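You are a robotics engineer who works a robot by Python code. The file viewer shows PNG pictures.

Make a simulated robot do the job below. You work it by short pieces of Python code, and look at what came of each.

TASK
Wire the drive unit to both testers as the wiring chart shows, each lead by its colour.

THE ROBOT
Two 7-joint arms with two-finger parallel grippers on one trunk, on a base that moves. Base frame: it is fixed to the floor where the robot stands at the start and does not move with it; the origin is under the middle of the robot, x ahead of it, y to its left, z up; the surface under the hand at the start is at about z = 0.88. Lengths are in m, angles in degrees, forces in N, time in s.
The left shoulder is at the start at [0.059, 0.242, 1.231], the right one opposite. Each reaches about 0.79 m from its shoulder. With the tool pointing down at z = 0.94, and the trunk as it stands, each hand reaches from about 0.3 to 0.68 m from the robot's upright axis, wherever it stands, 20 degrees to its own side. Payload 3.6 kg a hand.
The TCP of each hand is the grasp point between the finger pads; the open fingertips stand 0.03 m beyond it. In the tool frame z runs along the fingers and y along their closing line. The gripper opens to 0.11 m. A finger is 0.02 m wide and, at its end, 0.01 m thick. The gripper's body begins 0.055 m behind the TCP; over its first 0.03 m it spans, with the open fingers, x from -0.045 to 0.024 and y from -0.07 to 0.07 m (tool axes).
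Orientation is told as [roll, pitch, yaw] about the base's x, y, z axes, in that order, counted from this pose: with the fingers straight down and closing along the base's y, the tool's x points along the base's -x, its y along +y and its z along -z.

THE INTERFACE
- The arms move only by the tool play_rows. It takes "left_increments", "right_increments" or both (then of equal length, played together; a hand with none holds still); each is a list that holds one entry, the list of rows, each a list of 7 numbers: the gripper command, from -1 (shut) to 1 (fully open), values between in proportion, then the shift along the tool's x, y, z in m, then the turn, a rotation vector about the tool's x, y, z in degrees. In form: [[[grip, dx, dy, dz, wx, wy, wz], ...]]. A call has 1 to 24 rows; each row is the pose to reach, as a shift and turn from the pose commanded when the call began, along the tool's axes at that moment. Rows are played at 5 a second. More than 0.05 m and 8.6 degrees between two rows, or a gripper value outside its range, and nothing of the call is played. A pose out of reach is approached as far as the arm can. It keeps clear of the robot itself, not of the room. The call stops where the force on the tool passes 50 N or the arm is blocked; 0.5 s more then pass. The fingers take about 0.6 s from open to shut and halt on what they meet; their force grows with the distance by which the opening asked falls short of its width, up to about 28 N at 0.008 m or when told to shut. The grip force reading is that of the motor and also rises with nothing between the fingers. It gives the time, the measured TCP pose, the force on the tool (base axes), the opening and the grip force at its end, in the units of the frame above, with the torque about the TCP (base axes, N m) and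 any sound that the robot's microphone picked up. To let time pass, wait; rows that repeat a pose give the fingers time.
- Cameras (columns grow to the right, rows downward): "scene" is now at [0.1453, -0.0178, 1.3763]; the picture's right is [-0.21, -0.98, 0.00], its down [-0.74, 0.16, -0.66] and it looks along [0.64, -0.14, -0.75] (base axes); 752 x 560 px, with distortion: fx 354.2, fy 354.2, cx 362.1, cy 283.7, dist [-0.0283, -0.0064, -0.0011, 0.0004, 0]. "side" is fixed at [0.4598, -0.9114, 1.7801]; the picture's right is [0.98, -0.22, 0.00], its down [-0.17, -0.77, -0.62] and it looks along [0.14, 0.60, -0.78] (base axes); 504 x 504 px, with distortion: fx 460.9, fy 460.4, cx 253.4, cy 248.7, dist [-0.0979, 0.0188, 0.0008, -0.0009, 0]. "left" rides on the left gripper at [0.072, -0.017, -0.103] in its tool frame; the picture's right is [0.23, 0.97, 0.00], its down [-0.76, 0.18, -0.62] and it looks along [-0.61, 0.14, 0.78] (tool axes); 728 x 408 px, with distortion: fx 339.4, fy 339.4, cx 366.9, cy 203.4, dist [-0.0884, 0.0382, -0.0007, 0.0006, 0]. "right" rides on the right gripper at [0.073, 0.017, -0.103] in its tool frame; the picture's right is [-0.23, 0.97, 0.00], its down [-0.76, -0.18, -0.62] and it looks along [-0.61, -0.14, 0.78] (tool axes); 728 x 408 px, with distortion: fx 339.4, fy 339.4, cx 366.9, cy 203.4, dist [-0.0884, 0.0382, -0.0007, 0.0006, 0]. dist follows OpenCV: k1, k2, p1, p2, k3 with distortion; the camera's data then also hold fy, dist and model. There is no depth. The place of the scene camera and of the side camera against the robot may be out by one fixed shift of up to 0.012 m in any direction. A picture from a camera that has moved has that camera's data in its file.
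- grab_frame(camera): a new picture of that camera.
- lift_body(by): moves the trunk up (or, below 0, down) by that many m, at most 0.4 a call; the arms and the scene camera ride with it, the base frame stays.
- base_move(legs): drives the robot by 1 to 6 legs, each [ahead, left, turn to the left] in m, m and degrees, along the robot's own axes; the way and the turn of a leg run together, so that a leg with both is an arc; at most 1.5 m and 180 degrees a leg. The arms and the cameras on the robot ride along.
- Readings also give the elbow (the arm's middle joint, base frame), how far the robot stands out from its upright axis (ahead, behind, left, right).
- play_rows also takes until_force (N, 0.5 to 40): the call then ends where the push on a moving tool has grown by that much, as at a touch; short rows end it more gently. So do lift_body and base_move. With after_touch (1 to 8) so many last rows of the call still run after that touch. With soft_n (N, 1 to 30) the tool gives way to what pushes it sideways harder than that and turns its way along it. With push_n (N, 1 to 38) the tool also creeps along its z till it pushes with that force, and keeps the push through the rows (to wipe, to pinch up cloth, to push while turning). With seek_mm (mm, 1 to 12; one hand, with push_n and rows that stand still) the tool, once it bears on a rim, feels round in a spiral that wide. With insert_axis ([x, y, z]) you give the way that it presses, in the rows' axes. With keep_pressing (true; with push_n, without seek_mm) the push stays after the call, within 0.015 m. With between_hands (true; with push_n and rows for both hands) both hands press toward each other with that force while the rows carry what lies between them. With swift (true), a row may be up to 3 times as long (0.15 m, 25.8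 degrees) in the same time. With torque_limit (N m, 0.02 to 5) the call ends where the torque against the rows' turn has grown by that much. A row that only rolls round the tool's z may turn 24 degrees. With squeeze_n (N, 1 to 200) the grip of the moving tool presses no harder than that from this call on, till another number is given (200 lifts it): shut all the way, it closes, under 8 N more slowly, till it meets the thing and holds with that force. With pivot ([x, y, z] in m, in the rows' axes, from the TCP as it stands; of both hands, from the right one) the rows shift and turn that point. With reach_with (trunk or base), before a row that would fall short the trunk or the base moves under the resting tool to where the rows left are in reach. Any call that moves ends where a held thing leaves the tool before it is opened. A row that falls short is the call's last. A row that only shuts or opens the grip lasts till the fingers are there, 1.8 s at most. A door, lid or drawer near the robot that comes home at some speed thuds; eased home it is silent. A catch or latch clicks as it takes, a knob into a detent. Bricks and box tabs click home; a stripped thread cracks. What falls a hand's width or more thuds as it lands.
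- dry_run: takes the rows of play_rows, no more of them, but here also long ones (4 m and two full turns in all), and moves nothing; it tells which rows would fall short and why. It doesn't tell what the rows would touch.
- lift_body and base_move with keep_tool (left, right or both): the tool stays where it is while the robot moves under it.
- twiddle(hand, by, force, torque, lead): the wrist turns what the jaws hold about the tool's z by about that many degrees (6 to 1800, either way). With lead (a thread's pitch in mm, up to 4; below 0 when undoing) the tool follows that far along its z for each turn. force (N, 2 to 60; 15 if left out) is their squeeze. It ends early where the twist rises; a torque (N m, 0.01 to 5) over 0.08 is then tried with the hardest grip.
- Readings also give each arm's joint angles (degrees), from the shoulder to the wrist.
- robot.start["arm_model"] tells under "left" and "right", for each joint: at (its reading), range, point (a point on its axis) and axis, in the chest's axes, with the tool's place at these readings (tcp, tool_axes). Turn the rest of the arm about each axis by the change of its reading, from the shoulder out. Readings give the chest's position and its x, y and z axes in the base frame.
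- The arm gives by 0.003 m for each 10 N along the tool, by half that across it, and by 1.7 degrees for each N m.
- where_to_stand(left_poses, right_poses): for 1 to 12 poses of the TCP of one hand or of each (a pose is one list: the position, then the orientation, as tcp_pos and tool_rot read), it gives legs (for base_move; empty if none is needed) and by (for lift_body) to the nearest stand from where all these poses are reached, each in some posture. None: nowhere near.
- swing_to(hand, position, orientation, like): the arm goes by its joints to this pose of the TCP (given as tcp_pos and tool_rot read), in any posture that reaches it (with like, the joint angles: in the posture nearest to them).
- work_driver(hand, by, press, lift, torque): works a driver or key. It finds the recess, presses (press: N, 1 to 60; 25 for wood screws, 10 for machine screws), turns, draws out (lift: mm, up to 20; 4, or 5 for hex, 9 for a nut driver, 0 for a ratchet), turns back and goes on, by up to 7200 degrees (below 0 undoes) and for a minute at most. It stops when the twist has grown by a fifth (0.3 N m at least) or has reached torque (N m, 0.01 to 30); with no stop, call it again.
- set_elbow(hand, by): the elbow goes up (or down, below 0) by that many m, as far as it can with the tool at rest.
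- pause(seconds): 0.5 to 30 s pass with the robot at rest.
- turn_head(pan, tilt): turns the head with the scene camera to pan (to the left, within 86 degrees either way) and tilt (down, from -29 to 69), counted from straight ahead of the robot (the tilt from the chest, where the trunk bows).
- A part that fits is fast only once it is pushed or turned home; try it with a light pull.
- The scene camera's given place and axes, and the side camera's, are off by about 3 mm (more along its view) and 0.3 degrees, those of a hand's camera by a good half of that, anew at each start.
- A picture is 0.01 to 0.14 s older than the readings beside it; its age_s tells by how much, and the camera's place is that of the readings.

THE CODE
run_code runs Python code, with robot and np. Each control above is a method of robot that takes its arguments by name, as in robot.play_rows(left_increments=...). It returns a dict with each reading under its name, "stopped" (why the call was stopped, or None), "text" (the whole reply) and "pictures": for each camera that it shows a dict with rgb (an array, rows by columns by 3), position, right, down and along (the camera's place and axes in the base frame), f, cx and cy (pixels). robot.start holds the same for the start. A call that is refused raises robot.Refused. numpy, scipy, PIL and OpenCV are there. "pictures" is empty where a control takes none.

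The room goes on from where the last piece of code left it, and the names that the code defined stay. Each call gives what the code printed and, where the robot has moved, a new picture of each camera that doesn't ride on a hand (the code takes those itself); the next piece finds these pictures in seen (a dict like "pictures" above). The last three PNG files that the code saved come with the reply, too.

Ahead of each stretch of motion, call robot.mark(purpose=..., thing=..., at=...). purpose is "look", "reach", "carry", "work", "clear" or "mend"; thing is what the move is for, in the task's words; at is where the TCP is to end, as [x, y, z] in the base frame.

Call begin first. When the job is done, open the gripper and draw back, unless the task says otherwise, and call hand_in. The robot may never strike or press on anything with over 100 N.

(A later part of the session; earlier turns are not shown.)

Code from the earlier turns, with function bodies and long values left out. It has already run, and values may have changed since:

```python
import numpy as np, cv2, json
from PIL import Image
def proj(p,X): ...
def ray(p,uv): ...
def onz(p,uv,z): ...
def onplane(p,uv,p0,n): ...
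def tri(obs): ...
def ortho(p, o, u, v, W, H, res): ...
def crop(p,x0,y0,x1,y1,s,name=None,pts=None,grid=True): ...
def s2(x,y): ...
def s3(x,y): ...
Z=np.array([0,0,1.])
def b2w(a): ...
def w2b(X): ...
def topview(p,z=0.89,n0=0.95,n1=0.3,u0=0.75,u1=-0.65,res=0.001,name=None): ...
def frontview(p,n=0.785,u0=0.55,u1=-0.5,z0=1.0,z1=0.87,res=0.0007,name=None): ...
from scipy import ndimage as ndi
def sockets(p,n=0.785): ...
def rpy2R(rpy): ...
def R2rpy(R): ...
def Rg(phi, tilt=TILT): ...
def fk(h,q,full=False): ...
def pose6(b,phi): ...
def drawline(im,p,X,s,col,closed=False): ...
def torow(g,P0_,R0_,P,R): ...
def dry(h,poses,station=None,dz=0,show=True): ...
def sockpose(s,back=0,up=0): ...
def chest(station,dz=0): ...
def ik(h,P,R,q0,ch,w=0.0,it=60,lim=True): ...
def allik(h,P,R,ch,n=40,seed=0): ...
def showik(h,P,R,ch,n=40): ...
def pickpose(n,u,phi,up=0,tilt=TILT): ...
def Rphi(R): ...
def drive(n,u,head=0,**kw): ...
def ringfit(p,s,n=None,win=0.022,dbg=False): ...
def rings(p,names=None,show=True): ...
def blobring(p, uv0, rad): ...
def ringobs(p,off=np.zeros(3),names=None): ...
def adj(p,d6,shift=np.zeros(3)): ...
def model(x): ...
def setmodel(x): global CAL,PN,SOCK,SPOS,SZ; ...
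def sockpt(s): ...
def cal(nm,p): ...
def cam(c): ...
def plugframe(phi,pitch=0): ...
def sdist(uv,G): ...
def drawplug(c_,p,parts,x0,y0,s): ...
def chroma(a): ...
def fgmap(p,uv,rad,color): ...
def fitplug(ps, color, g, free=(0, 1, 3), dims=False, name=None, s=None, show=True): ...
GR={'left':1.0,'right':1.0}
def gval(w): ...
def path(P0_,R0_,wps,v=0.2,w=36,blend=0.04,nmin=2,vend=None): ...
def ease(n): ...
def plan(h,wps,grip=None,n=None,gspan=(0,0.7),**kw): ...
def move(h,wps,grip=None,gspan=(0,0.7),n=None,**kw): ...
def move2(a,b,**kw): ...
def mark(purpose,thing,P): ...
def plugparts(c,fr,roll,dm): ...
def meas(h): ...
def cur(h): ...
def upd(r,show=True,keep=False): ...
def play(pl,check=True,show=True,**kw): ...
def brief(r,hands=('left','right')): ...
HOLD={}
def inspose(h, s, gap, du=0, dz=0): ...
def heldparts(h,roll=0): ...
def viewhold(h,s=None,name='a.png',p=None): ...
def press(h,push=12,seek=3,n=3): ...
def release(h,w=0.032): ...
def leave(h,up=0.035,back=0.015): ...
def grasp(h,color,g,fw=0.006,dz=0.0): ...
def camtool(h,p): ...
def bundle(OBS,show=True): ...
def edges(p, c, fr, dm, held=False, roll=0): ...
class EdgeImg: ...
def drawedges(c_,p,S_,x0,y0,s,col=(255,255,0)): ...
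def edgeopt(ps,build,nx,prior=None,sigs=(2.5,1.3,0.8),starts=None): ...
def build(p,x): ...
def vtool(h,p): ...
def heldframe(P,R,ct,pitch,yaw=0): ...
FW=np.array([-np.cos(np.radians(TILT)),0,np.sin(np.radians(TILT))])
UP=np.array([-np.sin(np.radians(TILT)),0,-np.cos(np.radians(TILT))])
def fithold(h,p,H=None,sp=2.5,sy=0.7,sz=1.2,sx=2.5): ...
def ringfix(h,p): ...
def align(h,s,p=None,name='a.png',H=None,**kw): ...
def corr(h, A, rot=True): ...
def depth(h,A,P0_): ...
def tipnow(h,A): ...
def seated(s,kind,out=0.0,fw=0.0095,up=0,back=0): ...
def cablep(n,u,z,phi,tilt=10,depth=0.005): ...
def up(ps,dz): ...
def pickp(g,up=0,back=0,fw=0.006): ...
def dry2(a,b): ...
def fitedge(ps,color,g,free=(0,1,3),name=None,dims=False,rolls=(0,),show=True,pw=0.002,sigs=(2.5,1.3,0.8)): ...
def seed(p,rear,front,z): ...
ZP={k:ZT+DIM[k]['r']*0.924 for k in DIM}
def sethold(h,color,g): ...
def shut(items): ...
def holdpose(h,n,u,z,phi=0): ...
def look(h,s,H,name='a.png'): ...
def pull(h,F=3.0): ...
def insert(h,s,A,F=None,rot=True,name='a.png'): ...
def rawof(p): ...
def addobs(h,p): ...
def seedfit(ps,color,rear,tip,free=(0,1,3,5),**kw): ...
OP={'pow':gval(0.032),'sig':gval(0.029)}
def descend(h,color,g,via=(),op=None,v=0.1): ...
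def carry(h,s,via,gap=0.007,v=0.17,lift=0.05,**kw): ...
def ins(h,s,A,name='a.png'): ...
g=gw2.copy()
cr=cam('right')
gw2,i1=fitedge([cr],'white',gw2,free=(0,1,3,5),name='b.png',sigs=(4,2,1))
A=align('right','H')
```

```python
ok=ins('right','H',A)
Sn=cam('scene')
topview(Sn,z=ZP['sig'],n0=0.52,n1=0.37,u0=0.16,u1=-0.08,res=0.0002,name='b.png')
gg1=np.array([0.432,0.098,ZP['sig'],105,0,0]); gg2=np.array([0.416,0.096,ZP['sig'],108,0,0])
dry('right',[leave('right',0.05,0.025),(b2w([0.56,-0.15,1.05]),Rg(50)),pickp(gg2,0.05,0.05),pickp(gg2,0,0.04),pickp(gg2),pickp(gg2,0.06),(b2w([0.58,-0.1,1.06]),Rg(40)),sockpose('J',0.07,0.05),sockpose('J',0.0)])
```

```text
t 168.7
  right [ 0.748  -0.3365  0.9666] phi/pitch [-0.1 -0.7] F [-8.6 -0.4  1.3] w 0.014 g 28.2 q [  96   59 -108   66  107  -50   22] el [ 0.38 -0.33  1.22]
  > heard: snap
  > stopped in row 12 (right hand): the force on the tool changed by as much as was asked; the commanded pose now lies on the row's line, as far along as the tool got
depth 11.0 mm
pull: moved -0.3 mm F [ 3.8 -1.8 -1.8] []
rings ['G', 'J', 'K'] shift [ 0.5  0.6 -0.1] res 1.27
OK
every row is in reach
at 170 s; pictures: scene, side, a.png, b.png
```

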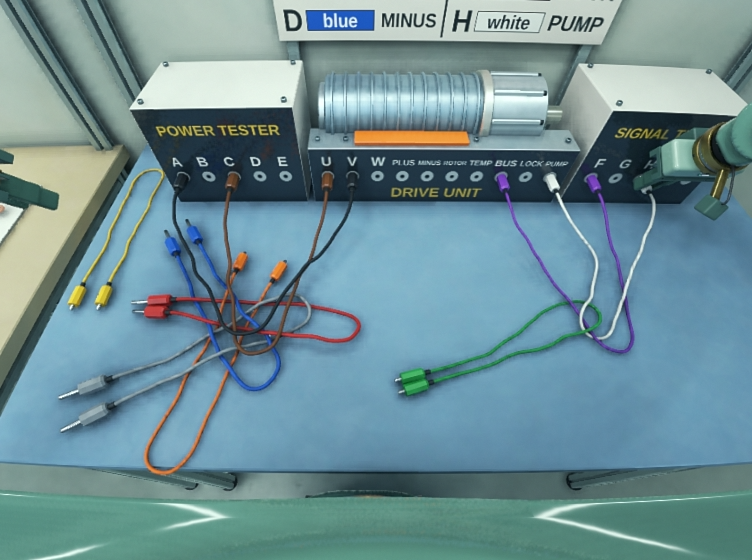

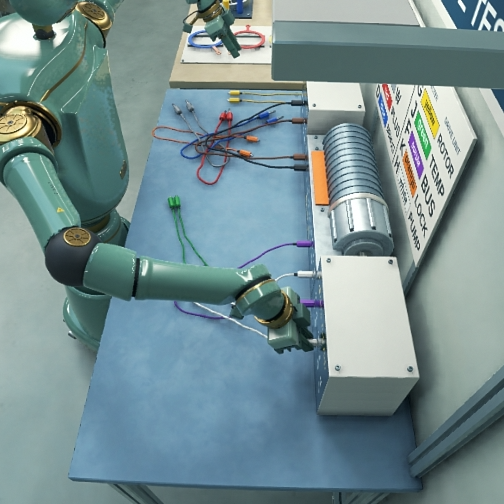

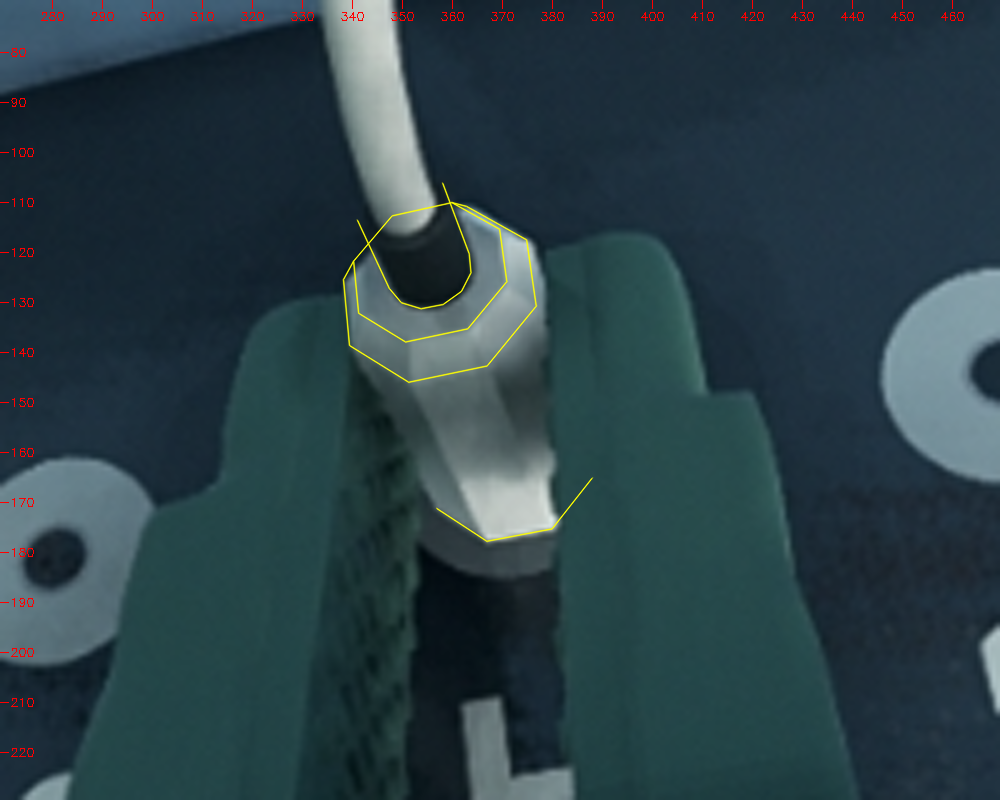

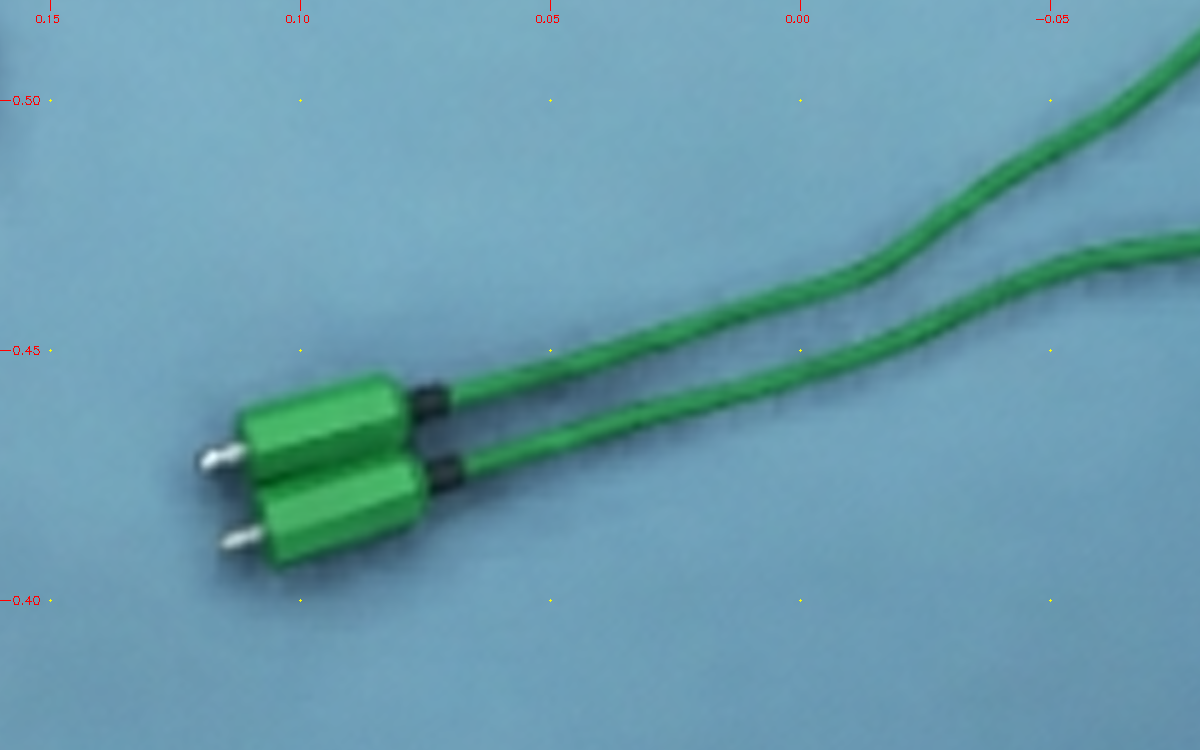

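```python
Dn=cam('side')
a=topview(Sn,z=0.89,n0=0.66,n1=0.42,u0=-0.05,u1=-0.32,res=0.00035); b=topview(Dn,z=0.89,n0=0.66,n1=0.42,u0=-0.05,u1=-0.32,res=0.00035)
Image.fromarray(np.hstack([a,b])).save('b.png')
```

```text
at 170 s; pictures: b.png
```

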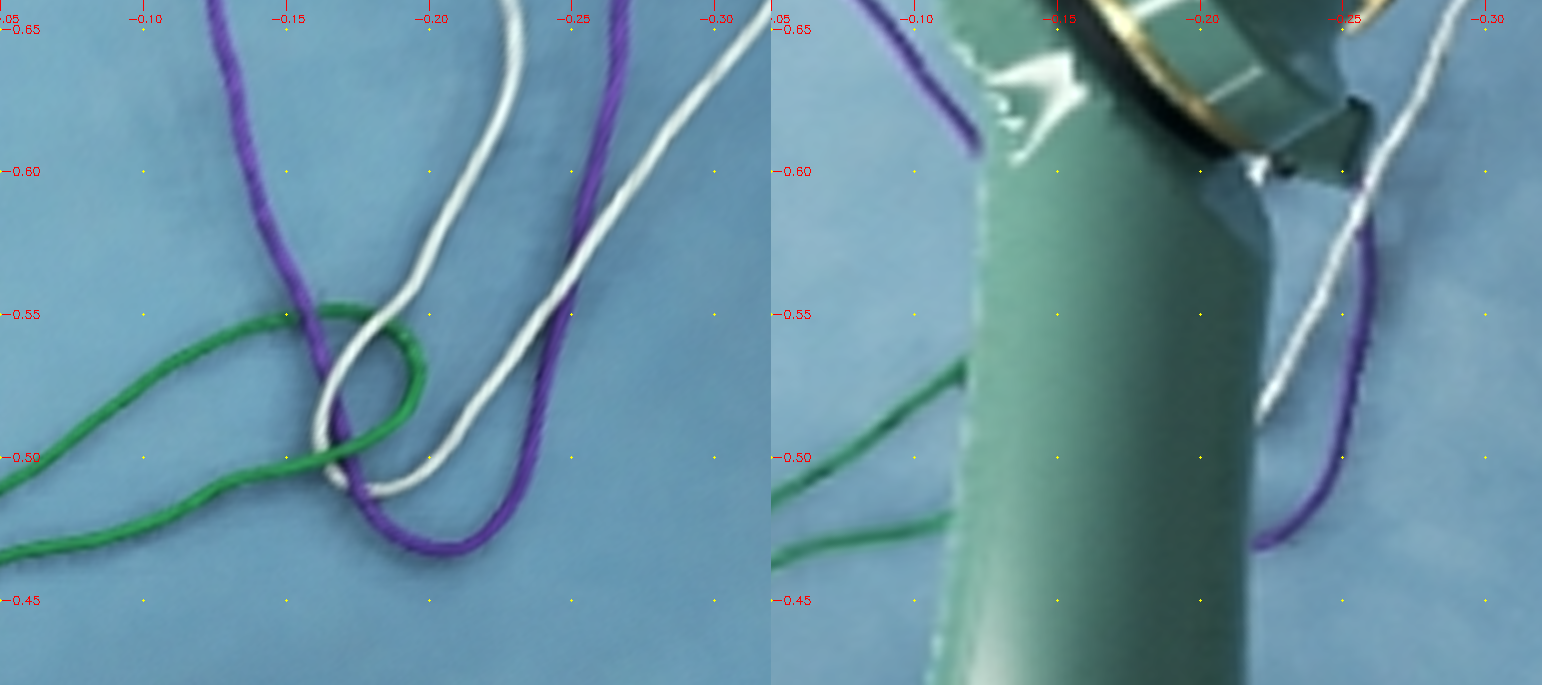

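```python
gg1=np.array([0.4345,0.0955,ZP['sig'],104,0,0]); gg2=np.array([0.4195,0.0915,ZP['sig'],107,0,0])
mark('clear','white plug in H',leave('right')[0]); release('right',0.028)
mark('reach',"green lead's plug",pickp(gg1)[0])
move('right',[leave('right',0.05,0.025),(b2w([0.58,-0.15,1.05]),Rg(50)),pickp(gg1,0.07,0.07),pickp(gg1,0.03,0.05)],v=0.22,w=41,grip=gval(0.018),gspan=(0.3,0.9))
cr=cam('right'); crop(cr,220,0,500,220,5,'a.png')
gg1,i1=fitedge([cr],'green',gg1,free=(0,1,3,5),sigs=(2,1)); gg2,i2=fitedge([cr],'green',gg2,free=(0,1,3,5),sigs=(2,1))
Image.fromarray(np.hstack([i1,i2])).save('b.png')
```

```text
t 174.4
  right [0.4496 0.0348 0.9407] phi/pitch [104.3   0.1] F [ 0.9 -1.   0.6] w 0.0183 g 0.0 q [  91   55 -111  131  102  -54  -19] el [ 0.4  -0.32  1.2 ]
green edge [  0.4334   0.0967   0.8874 104.7565   0.      -6.6226] score 0.83 
green edge [  0.4217   0.0803   0.8874 106.2751   0.      39.7669] score 0.56
at 174 s; pictures: scene, side, a.png, b.png
```

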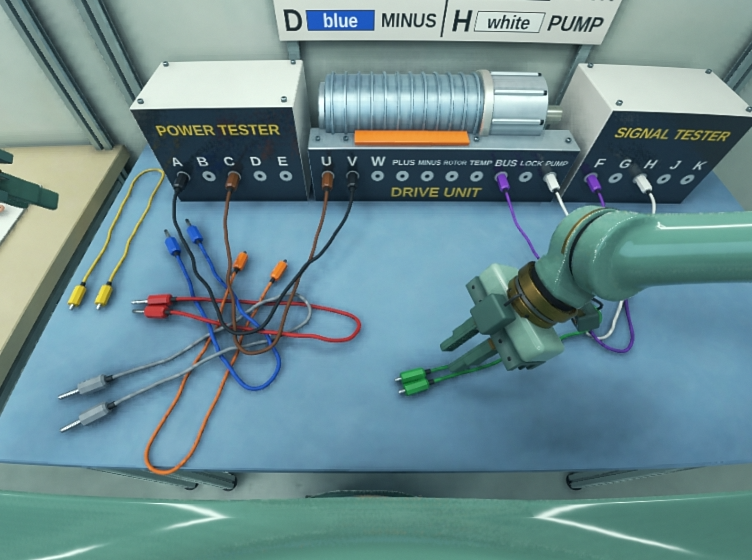

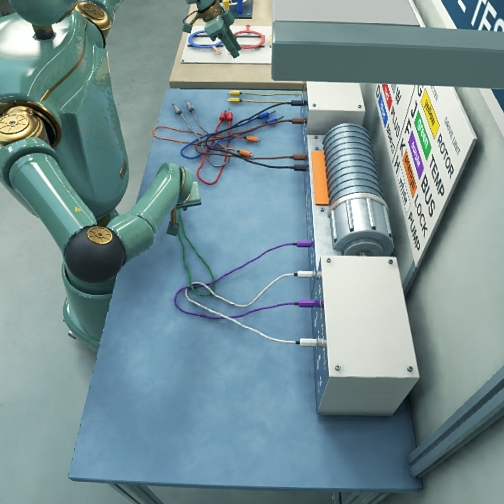

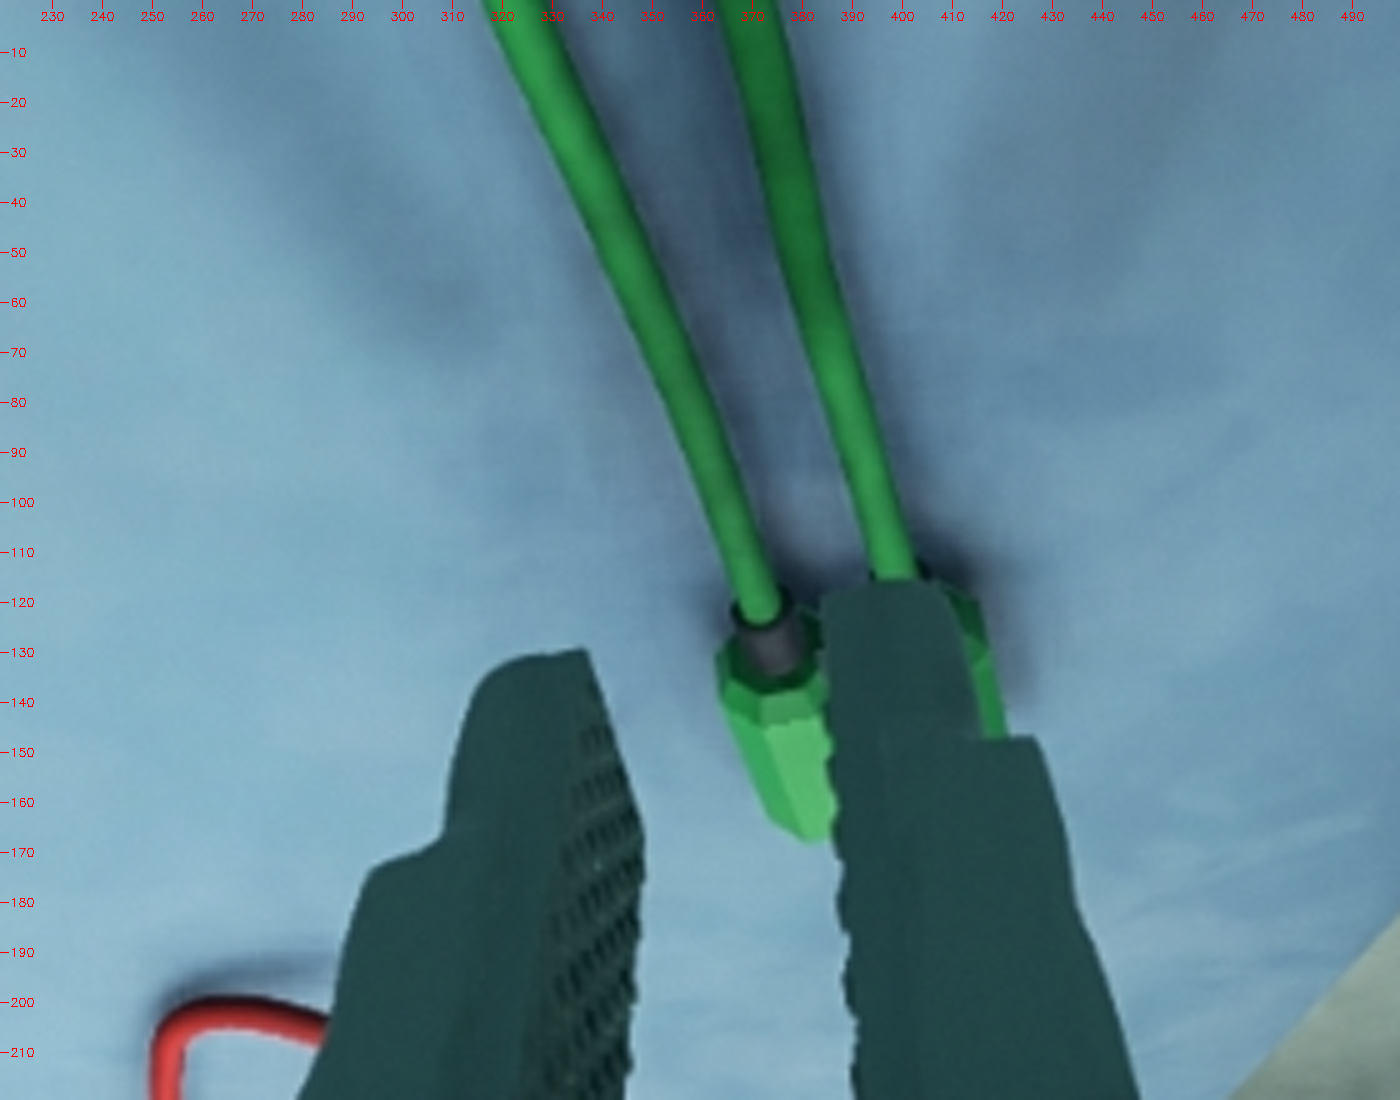

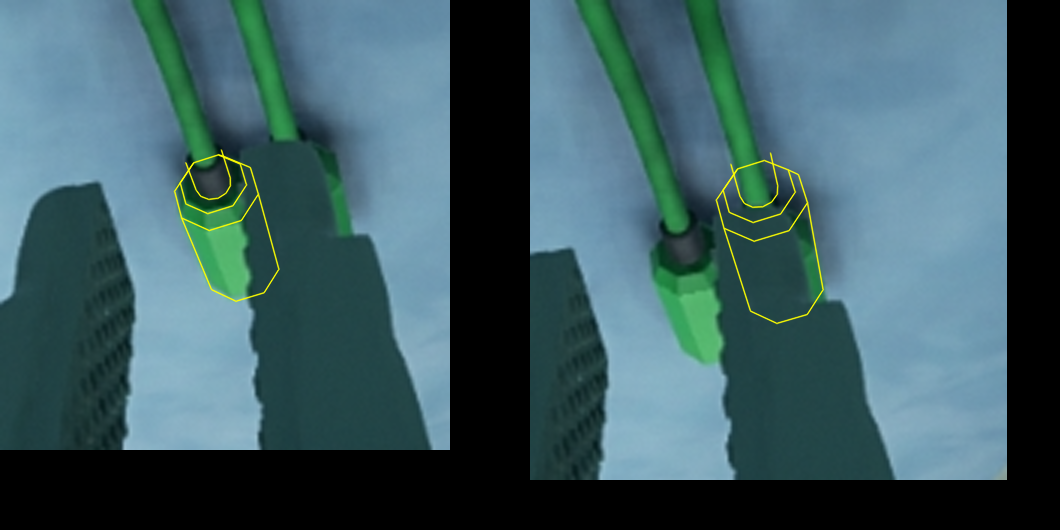

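```python
Pv,Rv=vtool('right',cr); d,l,w=plugframe(104.5)
im=cr['rgb'].astype(float)
for y in(40,55,70,85,100,112):
    row=im[y,310:420]; m=(row[:,1]>row[:,2]*1.25); lab,n=ndi.label(m); out=[]
    for i in range(1,n+1):
        xs=np.nonzero(lab==i)[0]
        if len(xs)>4:
            for z in(0.884,0.8865):
                X_=onz(cr,(310+xs.mean(),y),z); out.append((round((X_-b2w(gg1[:3]))@d*1000,1),round((X_-Pv)@l*1000,1)))
    print(y,out)
print('plug1 lateral',(b2w(gg1[:3])-Pv)@l,'cmd-virt',(cur('right')[0]-Pv)@l)
```

```text
40 [(np.float64(-77.5), np.float64(-0.9)), (np.float64(-79.7), np.float64(-0.4)), (np.float64(-73.0), np.float64(13.6)), (np.float64(-75.3), np.float64(13.7))]
55 [(np.float64(-69.2), np.float64(-0.2)), (np.float64(-71.5), np.float64(0.2)), (np.float64(-64.8), np.float64(13.7)), (np.float64(-67.2), np.float64(13.8))]
70 [(np.float64(-60.0), np.float64(0.4)), (np.float64(-62.6), np.float64(0.8)), (np.float64(-55.6), np.float64(13.9)), (np.float64(-58.3), np.float64(14.0))]
85 [(np.float64(-49.9), np.float64(0.5)), (np.float64(-52.7), np.float64(0.9)), (np.float64(-45.1), np.float64(14.7)), (np.float64(-48.1), np.float64(14.8))]
100 [(np.float64(-38.5), np.float64(0.7)), (np.float64(-41.6), np.float64(1.1)), (np.float64(-33.5), np.float64(15.4)), (np.float64(-36.7), np.float64(15.4))]
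112 [(np.float64(-28.3), np.float64(1.0)), (np.float64(-31.7), np.float64(1.4)), (np.float64(-23.0), np.float64(15.9)), (np.float64(-26.5), np.float64(16.0))]
plug1 lateral 0.0013696730904152704 cmd-virt 0.0011988577157075319
at 174 s; pictures: none, as the robot has not moved
```

```python
def latpose(ps,lat,P_,l): # same pose, but at a lateral offset from P_
    return ps[0]+l*(lat-(ps[0]-P_)@l),ps[1]
Pc=cur('right')[0]; gg1[3]=104.5
move('right',[latpose(pickp(gg1,0.015,0.041),-0.0047,Pc,l),latpose(pickp(gg1,0.008,0.040),-0.0047,Pc,l)],v=0.06,show=False)
r=move('right',[latpose(pickp(gg1,0.0,0.040),-0.0047,Pc,l)],n=3,until_force=3)
cr2=cam('right'); crop(cr2,250,40,480,240,4,'a.png');
```

```text
t 176.9
  right [0.4532 0.0487 0.9145] phi/pitch [104.8   0. ] F [-1.4 -0.7  2.3] w 0.0182 g 0.3 q [  87   51 -111  127   97  -52  -18] el [ 0.41 -0.31  1.18]
  > stopped in row 3 (right hand): the force on the tool changed by as much as was asked; the commanded pose now lies on the row's line, as far along as the tool got
at 177 s; pictures: scene, side, a.png
```

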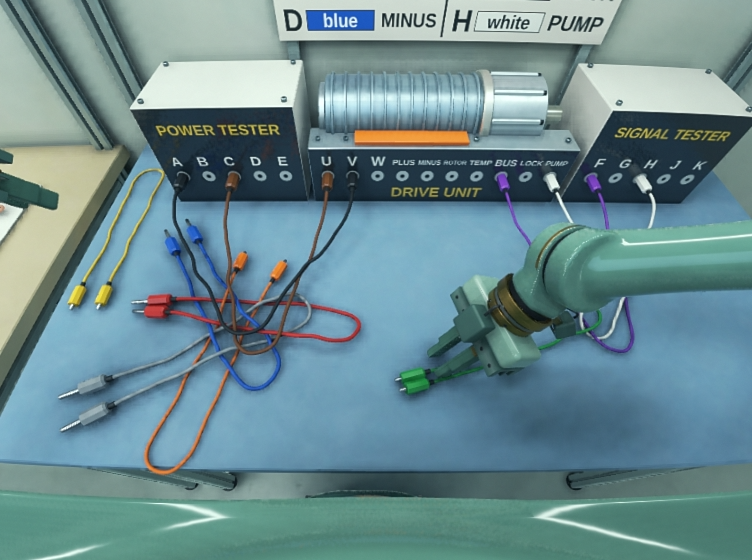

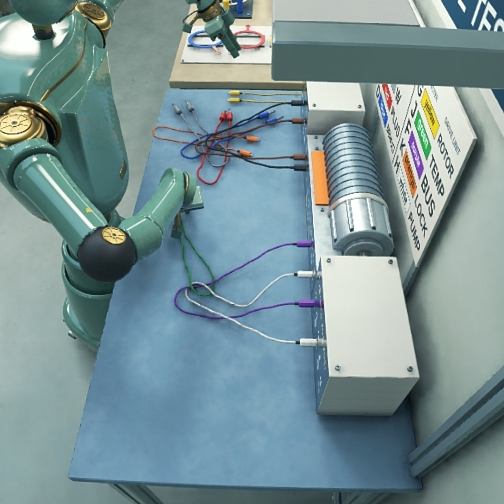

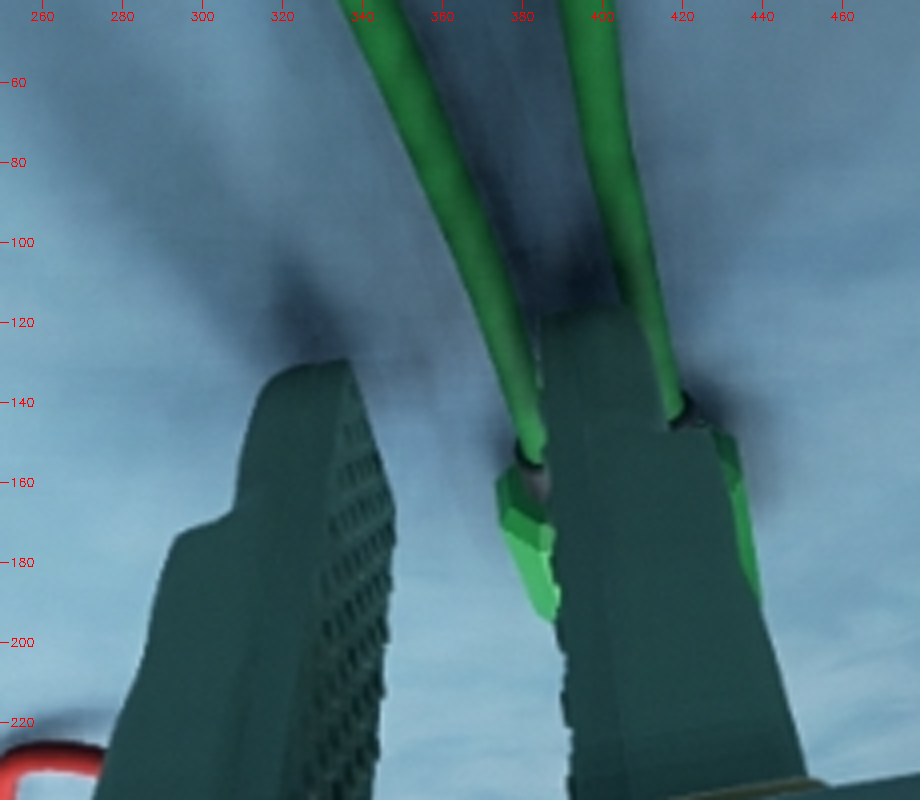

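```python
P,R=cur('right'); zt=pickp(gg1)[0][2]
r=play({'right':[(GR['right'],P+Z*0.001-l*0.0012,R),(GR['right'],P+Z*0.0005-l*0.0024,R),(GR['right'],P-Z*0.001-l*0.0026,R),(GR['right'],P+Z*(zt-P[2])-l*0.0026,R)]},until_force=3)
cr2=cam('right'); crop(cr2,250,40,480,240,4,'a.png');
```

```text
t 178.1
  right [0.4546 0.0494 0.9112] phi/pitch [104.8   0. ] F [0.1 0.3 0.2] w 0.0185 g 0.0 q [  87   50 -111  127   97  -52  -19] el [ 0.41 -0.3   1.18]
at 178 s; pictures: scene, side, a.png
```

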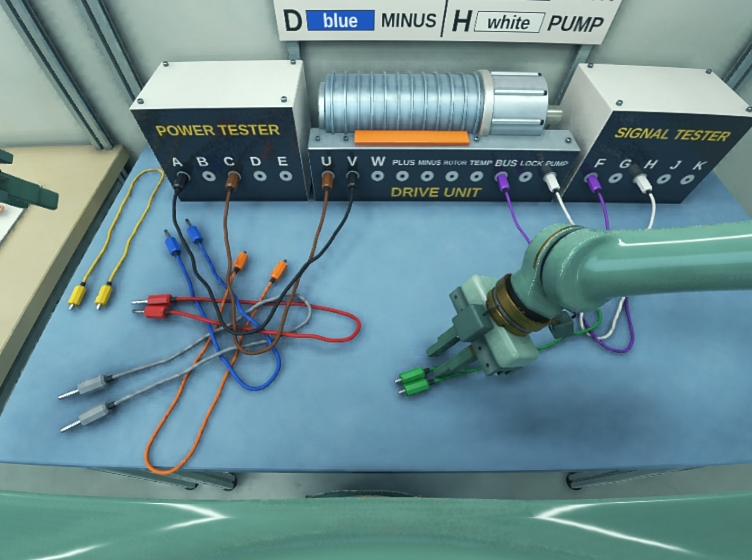

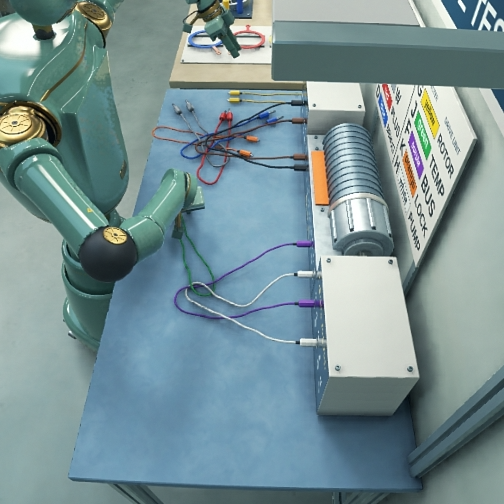

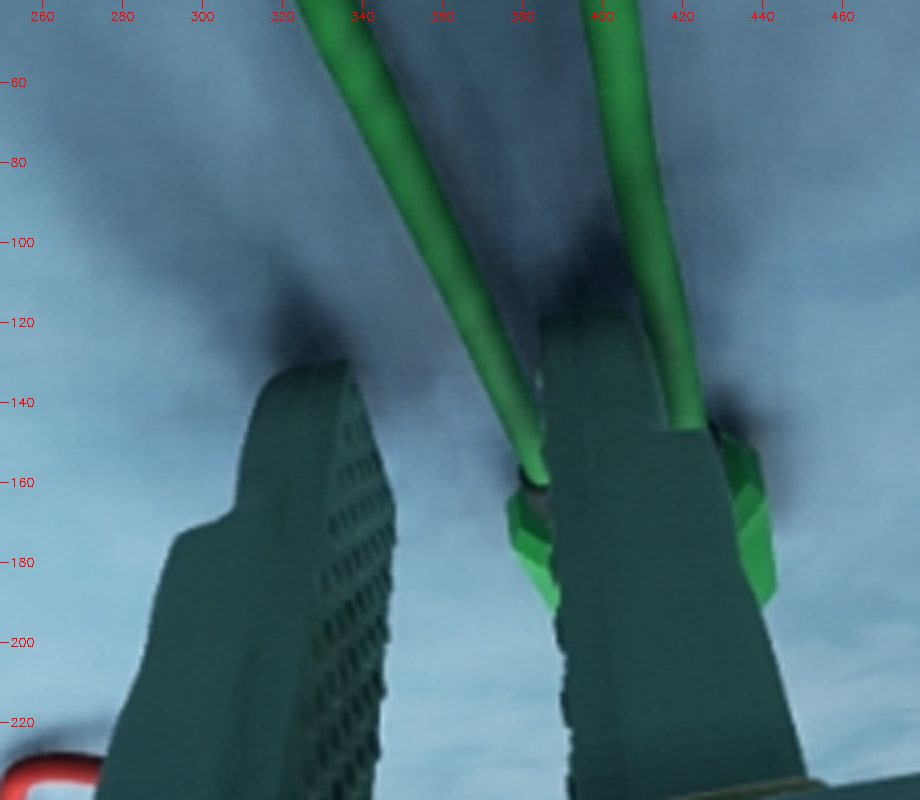

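```python
r=move('right',[pickp(gg1,0.0003,0.038)],n=4,grip=gval(0.046),gspan=(0,1),until_force=5)
cr2=cam('right'); crop(cr2,250,40,520,240,4,'a.png');
gg1,i1=fitedge([cr2],'green',gg1,free=(0,1,3,5),sigs=(3,1.5,1),name='b.png')
```

```text
t 179.2
  right [0.4452 0.0455 0.9118] phi/pitch [104.3   0.1] F [-0.2  0.1  0. ] w 0.0462 g 0.0 q [  86   51 -111  128   96  -52  -17] el [ 0.4  -0.31  1.18]
green edge [  0.4342   0.0941   0.8874 109.0411   0.       1.7048] score 1.01
at 179 s; pictures: scene, side, a.png, b.png
```

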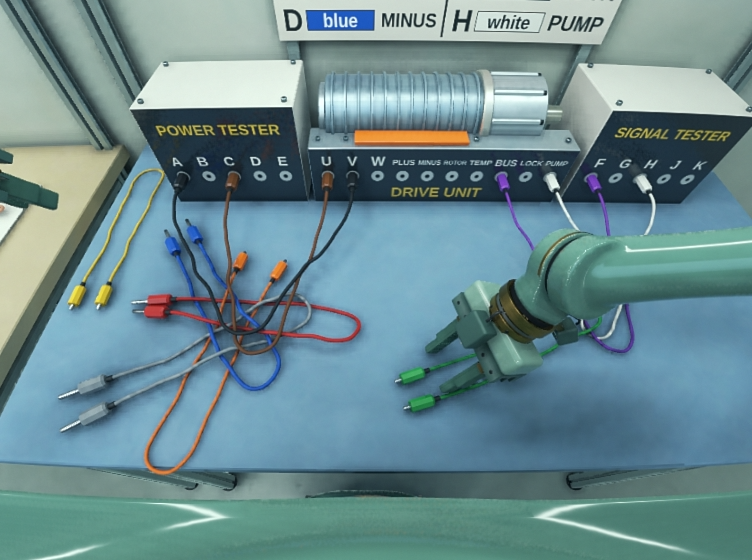

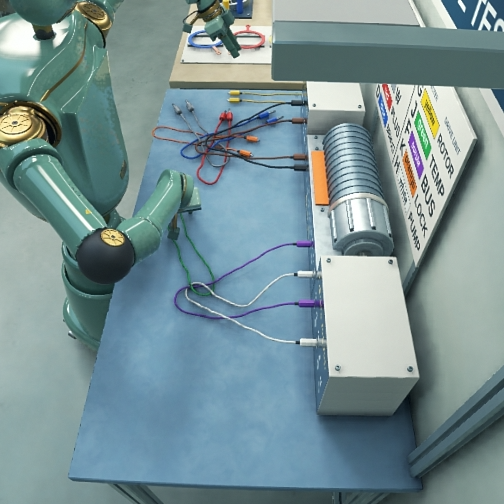

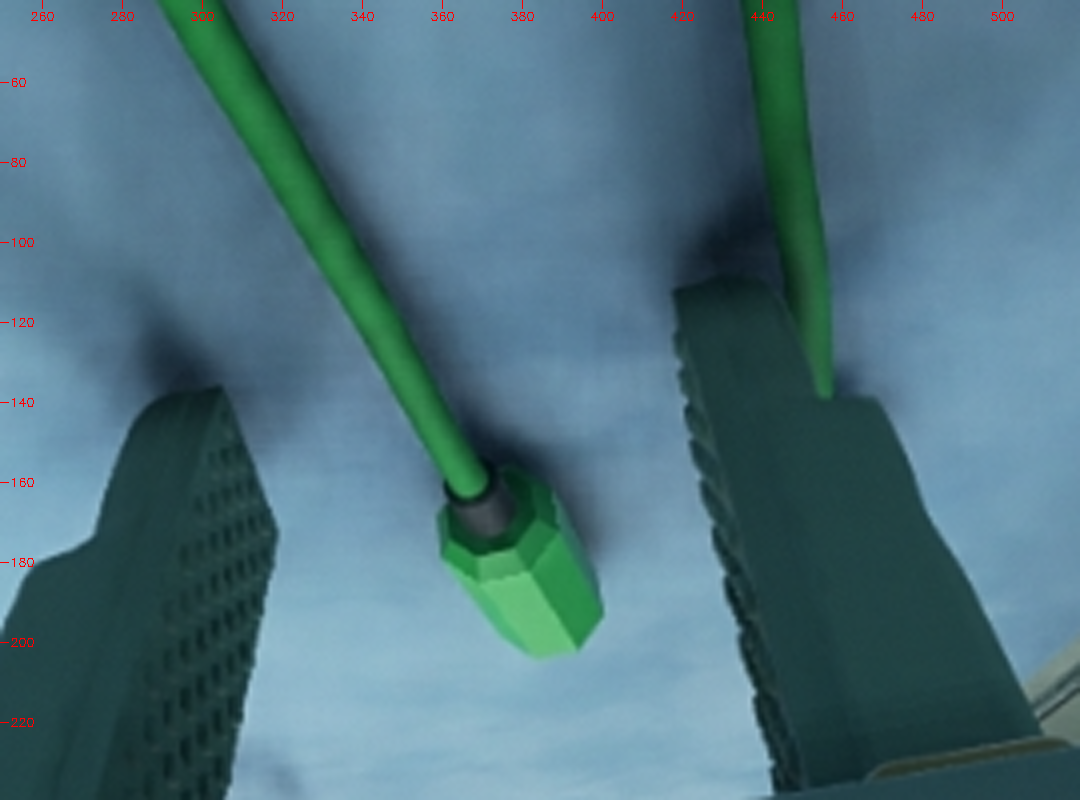

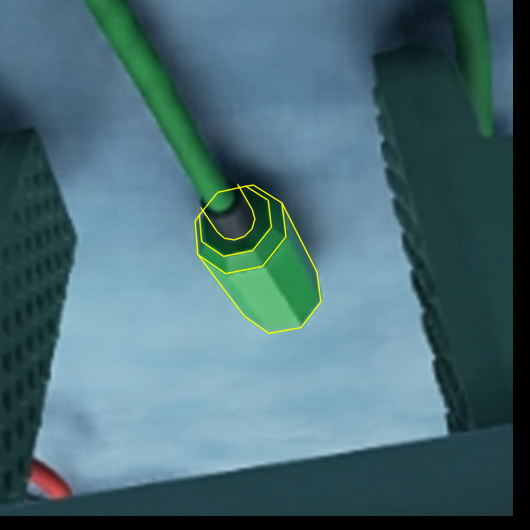

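```python
r=move('right',[pickp(gg1,0.0003)],n=4,grip=gval(0.026),gspan=(0,0.6))
shut([('right','green',gg1)])
carry('right','TEMP',[(0.58,0.07,0.98,55)],gap=0.008,w=40)
A=align('right','TEMP')
```

```text
t 180.6
  right [0.4376 0.0816 0.9124] phi/pitch [108.9   0.1] F [-1.  -0.2  0.9] w 0.0254 g 0.0 q [  86   44 -110  127   95  -53  -14] el [ 0.43 -0.28  1.17]
t 181.6
  right [0.4375 0.0818 0.9127] phi/pitch [108.8   0.1] F [-0.2 -0.5  1.2] w 0.0141 g 27.9 q [  86   44 -110  127   95  -53  -14] el [ 0.43 -0.28  1.17]
right hold fwd/up 0.0127 -0.0253
t 185.7
  right [ 0.7284 -0.0375  0.9672] phi/pitch [ 0.4 -0.1] F [-0.1  0.1  0. ] w 0.0141 g 28.3 q [  96   38 -107   94   79  -69   87] el [ 0.46 -0.25  1.22]
rings ['PLUS', 'MINUS', 'ROTOR', 'LOCK'] shift [-1.8 -0.2 -0.7] res 0.22
held: fwd 0.0144 up -0.0266 lat -0.0006 pitch 1.0 yaw 0.4 score 0.82
socket - tip [gap,u,z] mm [2.1 0.7 0.7] plug yaw/pitch [0.6 1. ]
at 186 s; pictures: scene, side, a.png
```

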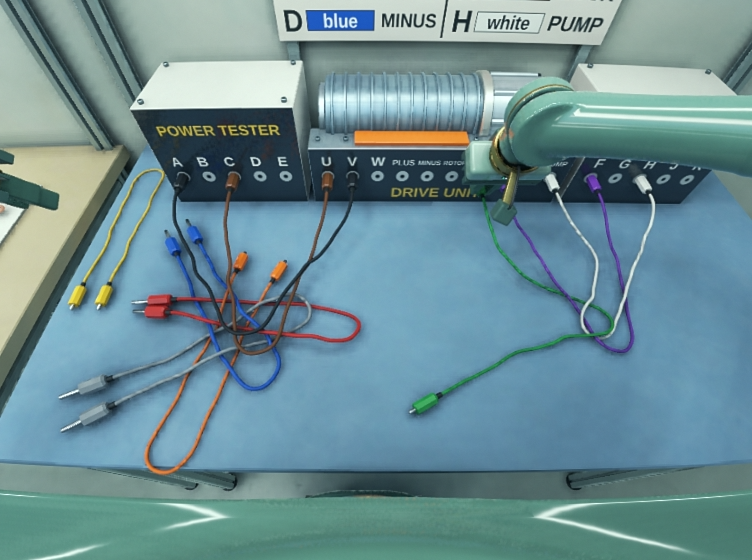

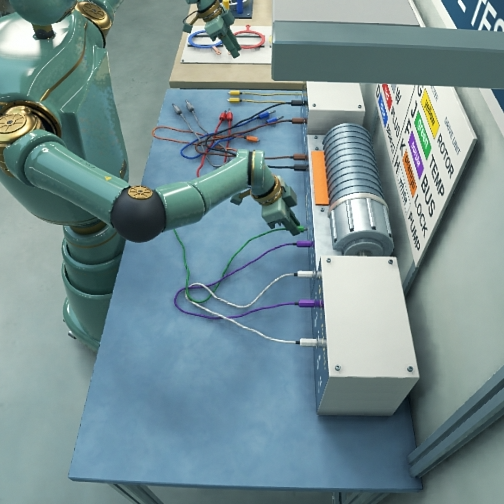

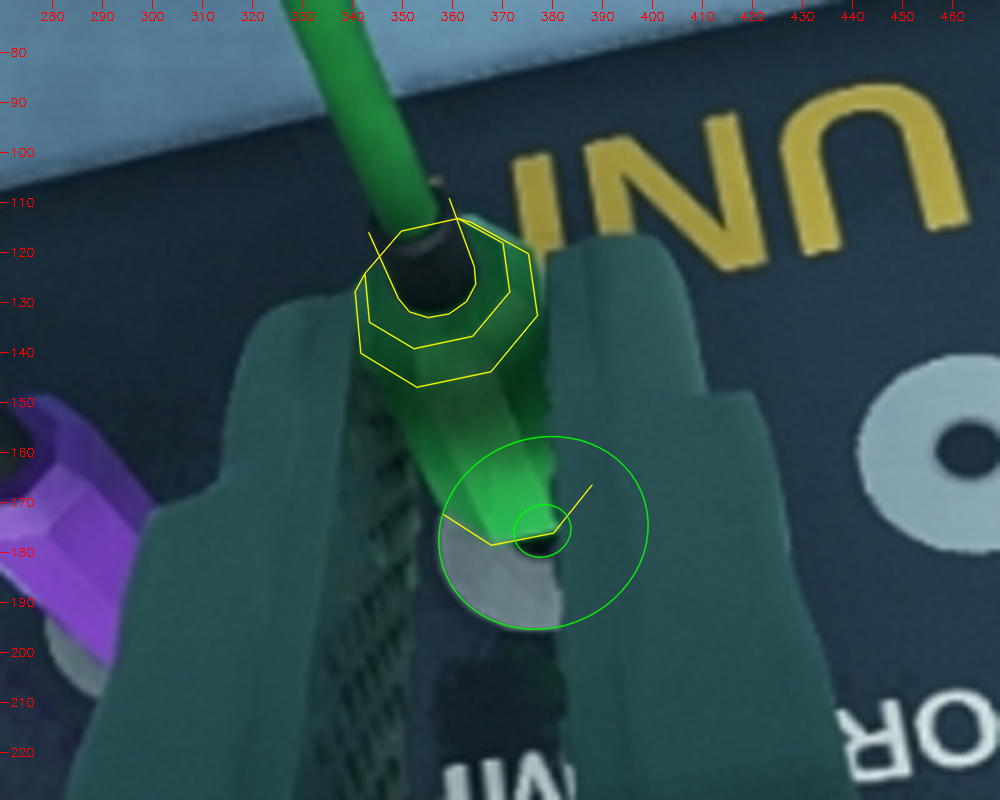

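```python
VB={'right':FW*-0.004+UP*0.0003,'left':FW*0.0015+UP*-0.0005}
_align=align
def align(h,s,name='a.png',**kw):
    H=dict(HOLD[h]); H['c']=H['c']+VB[h]; kw.setdefault('sx',1.3); kw.setdefault('sz',0.8)
    return _align(h,s,name=name,H=H,**kw)
A=align('right','TEMP',name='b.png')
assert abs(A['e'][1])<0.003 and abs(A['e'][2])<0.003
ok=ins('right','TEMP',A)
Sn=cam('scene'); gg2,_=fitplug([Sn],'green',[0.39,0.07,ZP['sig'],122,0,0],name='c.png')
```

```text
rings ['PLUS', 'MINUS', 'ROTOR', 'LOCK'] shift [-1.8 -0.2 -0.7] res 0.23
held: fwd 0.0102 up -0.0244 lat 0.0002 pitch -0.0 yaw 0.5 score 0.82
socket - tip [gap,u,z] mm [ 6.3 -0.2 -1. ] plug yaw/pitch [ 0.8 -0. ]
t 188.6
  right [ 0.7457 -0.0373  0.967 ] phi/pitch [ 0.1 -0.7] F [-8.7 -1.7  1.6] w 0.0141 g 28.3 q [  96   36 -106   88   81  -68   83] el [ 0.47 -0.24  1.22]
  > heard: snap
  > stopped in row 12 (right hand): the force on the tool changed by as much as was asked; the commanded pose now lies on the row's line, as far along as the tool got
depth 10.8 mm
pull: moved -1.0 mm F [ 6.4  1.6 -0.2] []
rings ['MINUS', 'ROTOR', 'LOCK'] shift [-0.5 -0.1 -0.1] res 0.15
OK
green [  0.3974   0.0805   0.8874 118.5864   0.       0.    ]
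at 189 s; pictures: scene, side, b.png, a.png, c.png
```

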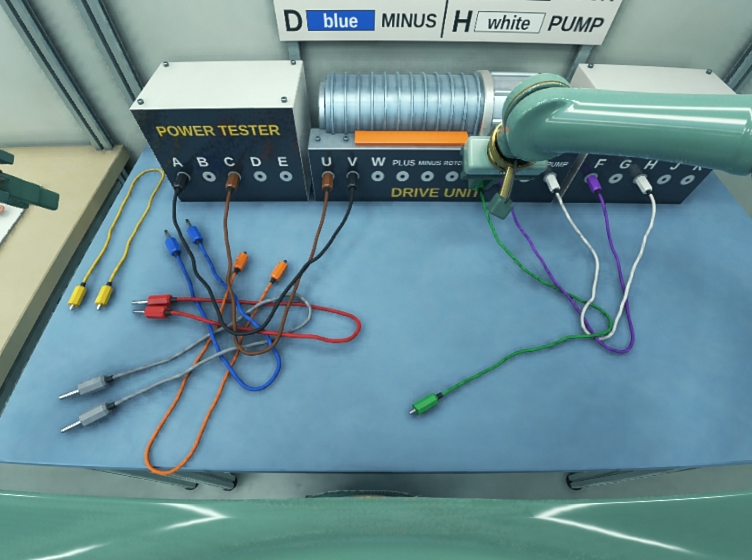

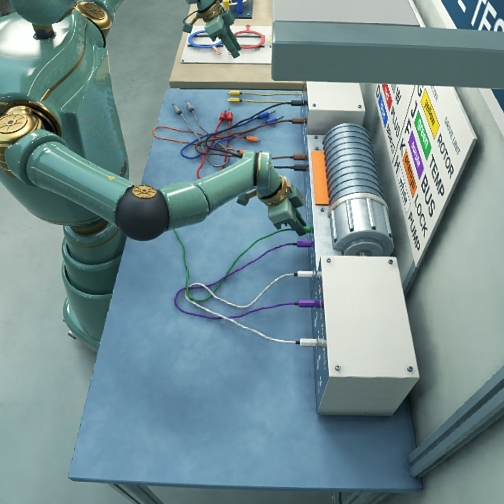

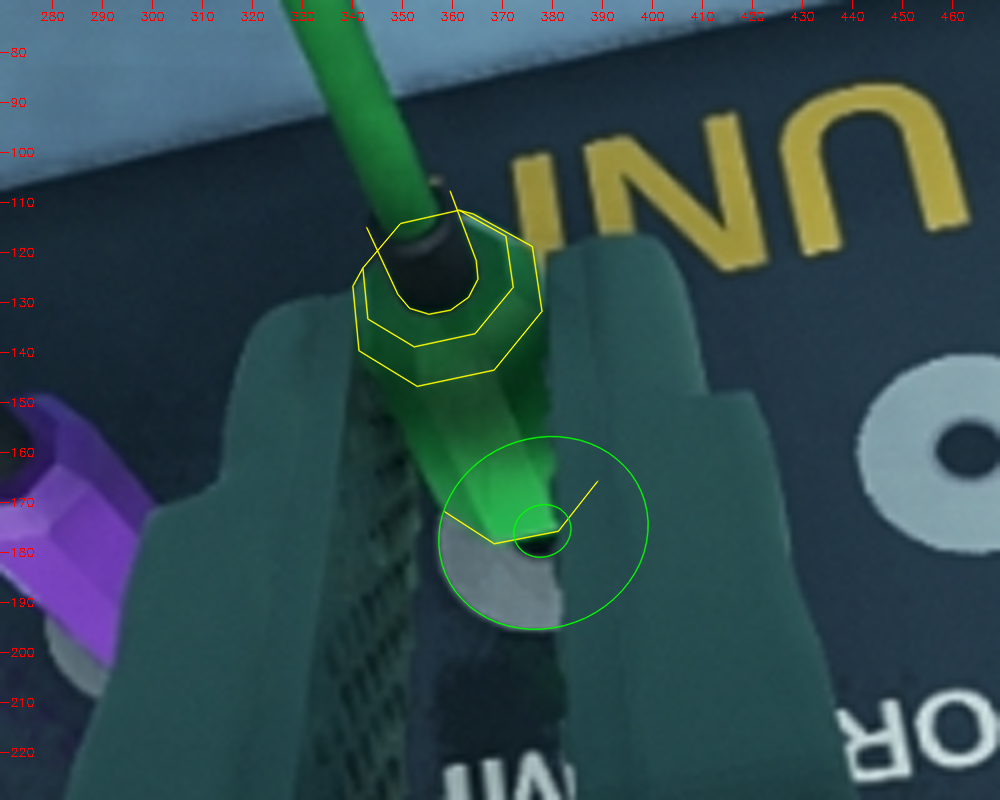

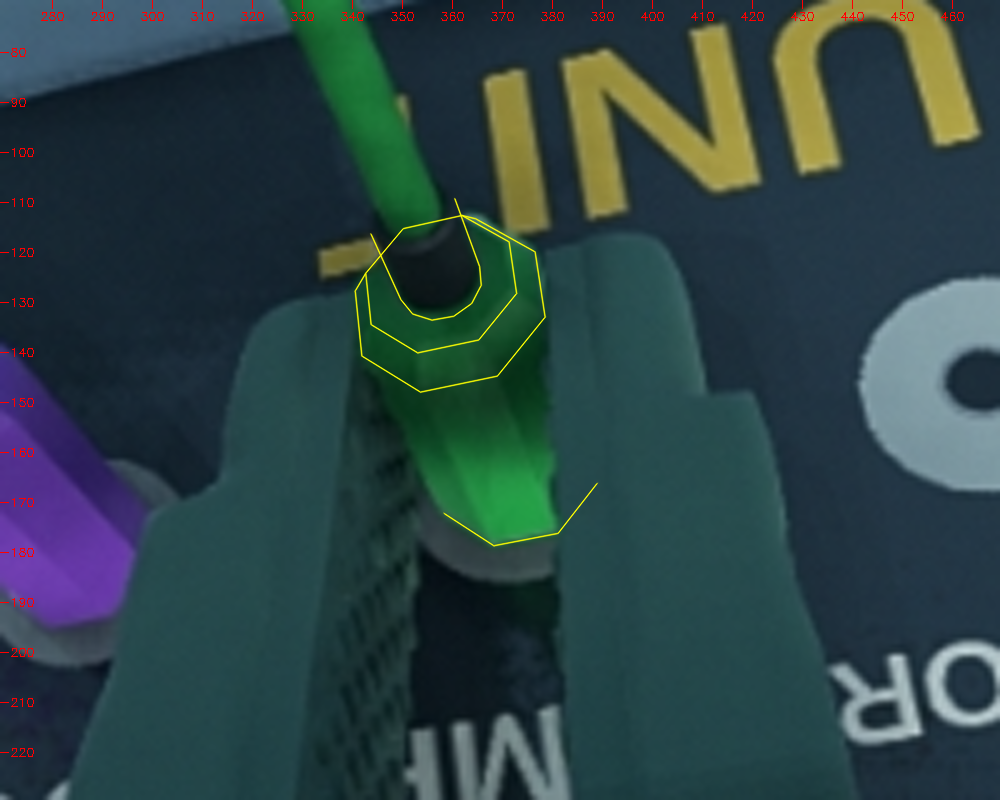

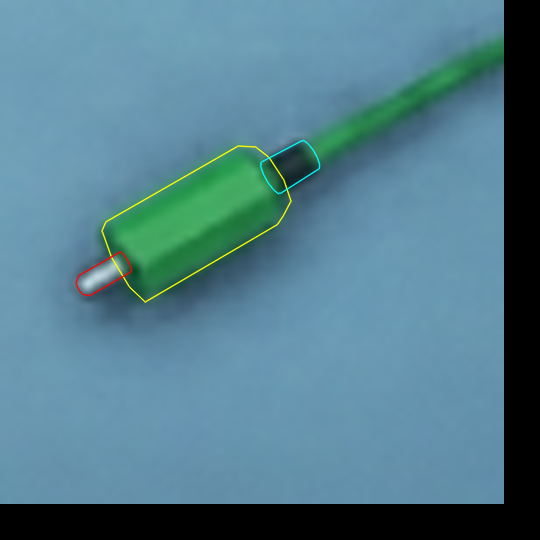

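```python
t=dry('right',[leave('right',0.05,0.025),(b2w([0.55,0.02,1.03]),Rg(60)),pickp(gg2,0.04,0.015),pickp(gg2),pickp(gg2,0.06),(b2w([0.50,-0.05,1.10]),Rg(70)),(b2w([0.6,-0.27,1.10]),Rg(20)),sockpose('J',0.05,0.03),sockpose('J',0.0)])
assert 'every' in t
mark('clear','green plug in TEMP',leave('right')[0]); release('right',0.028)
mark('reach',"green lead's second plug",pickp(gg2)[0])
move('right',[leave('right',0.05,0.025),(b2w([0.55,0.02,1.03]),Rg(60)),pickp(gg2,0.04,0.015)],v=0.22,w=41,grip=OP['sig'])
cr=cam('right'); gg2,i1=fitedge([cr],'green',gg2,free=(0,1,3,5),name='b.png',sigs=(4,2,1))
```

```text
every row is in reach
t 194.4
  right [0.4099 0.054  0.9488] phi/pitch [118.8  -0.3] F [ 0.  -0.1  0. ] w 0.0277 g 0.1 q [  88   50 -107  134  106  -62  -24] el [ 0.41 -0.3   1.19]
green edge [  0.3965   0.0816   0.8874 118.2874   0.      -0.8775] score 1.01
at 194 s; pictures: scene, side, b.png
```

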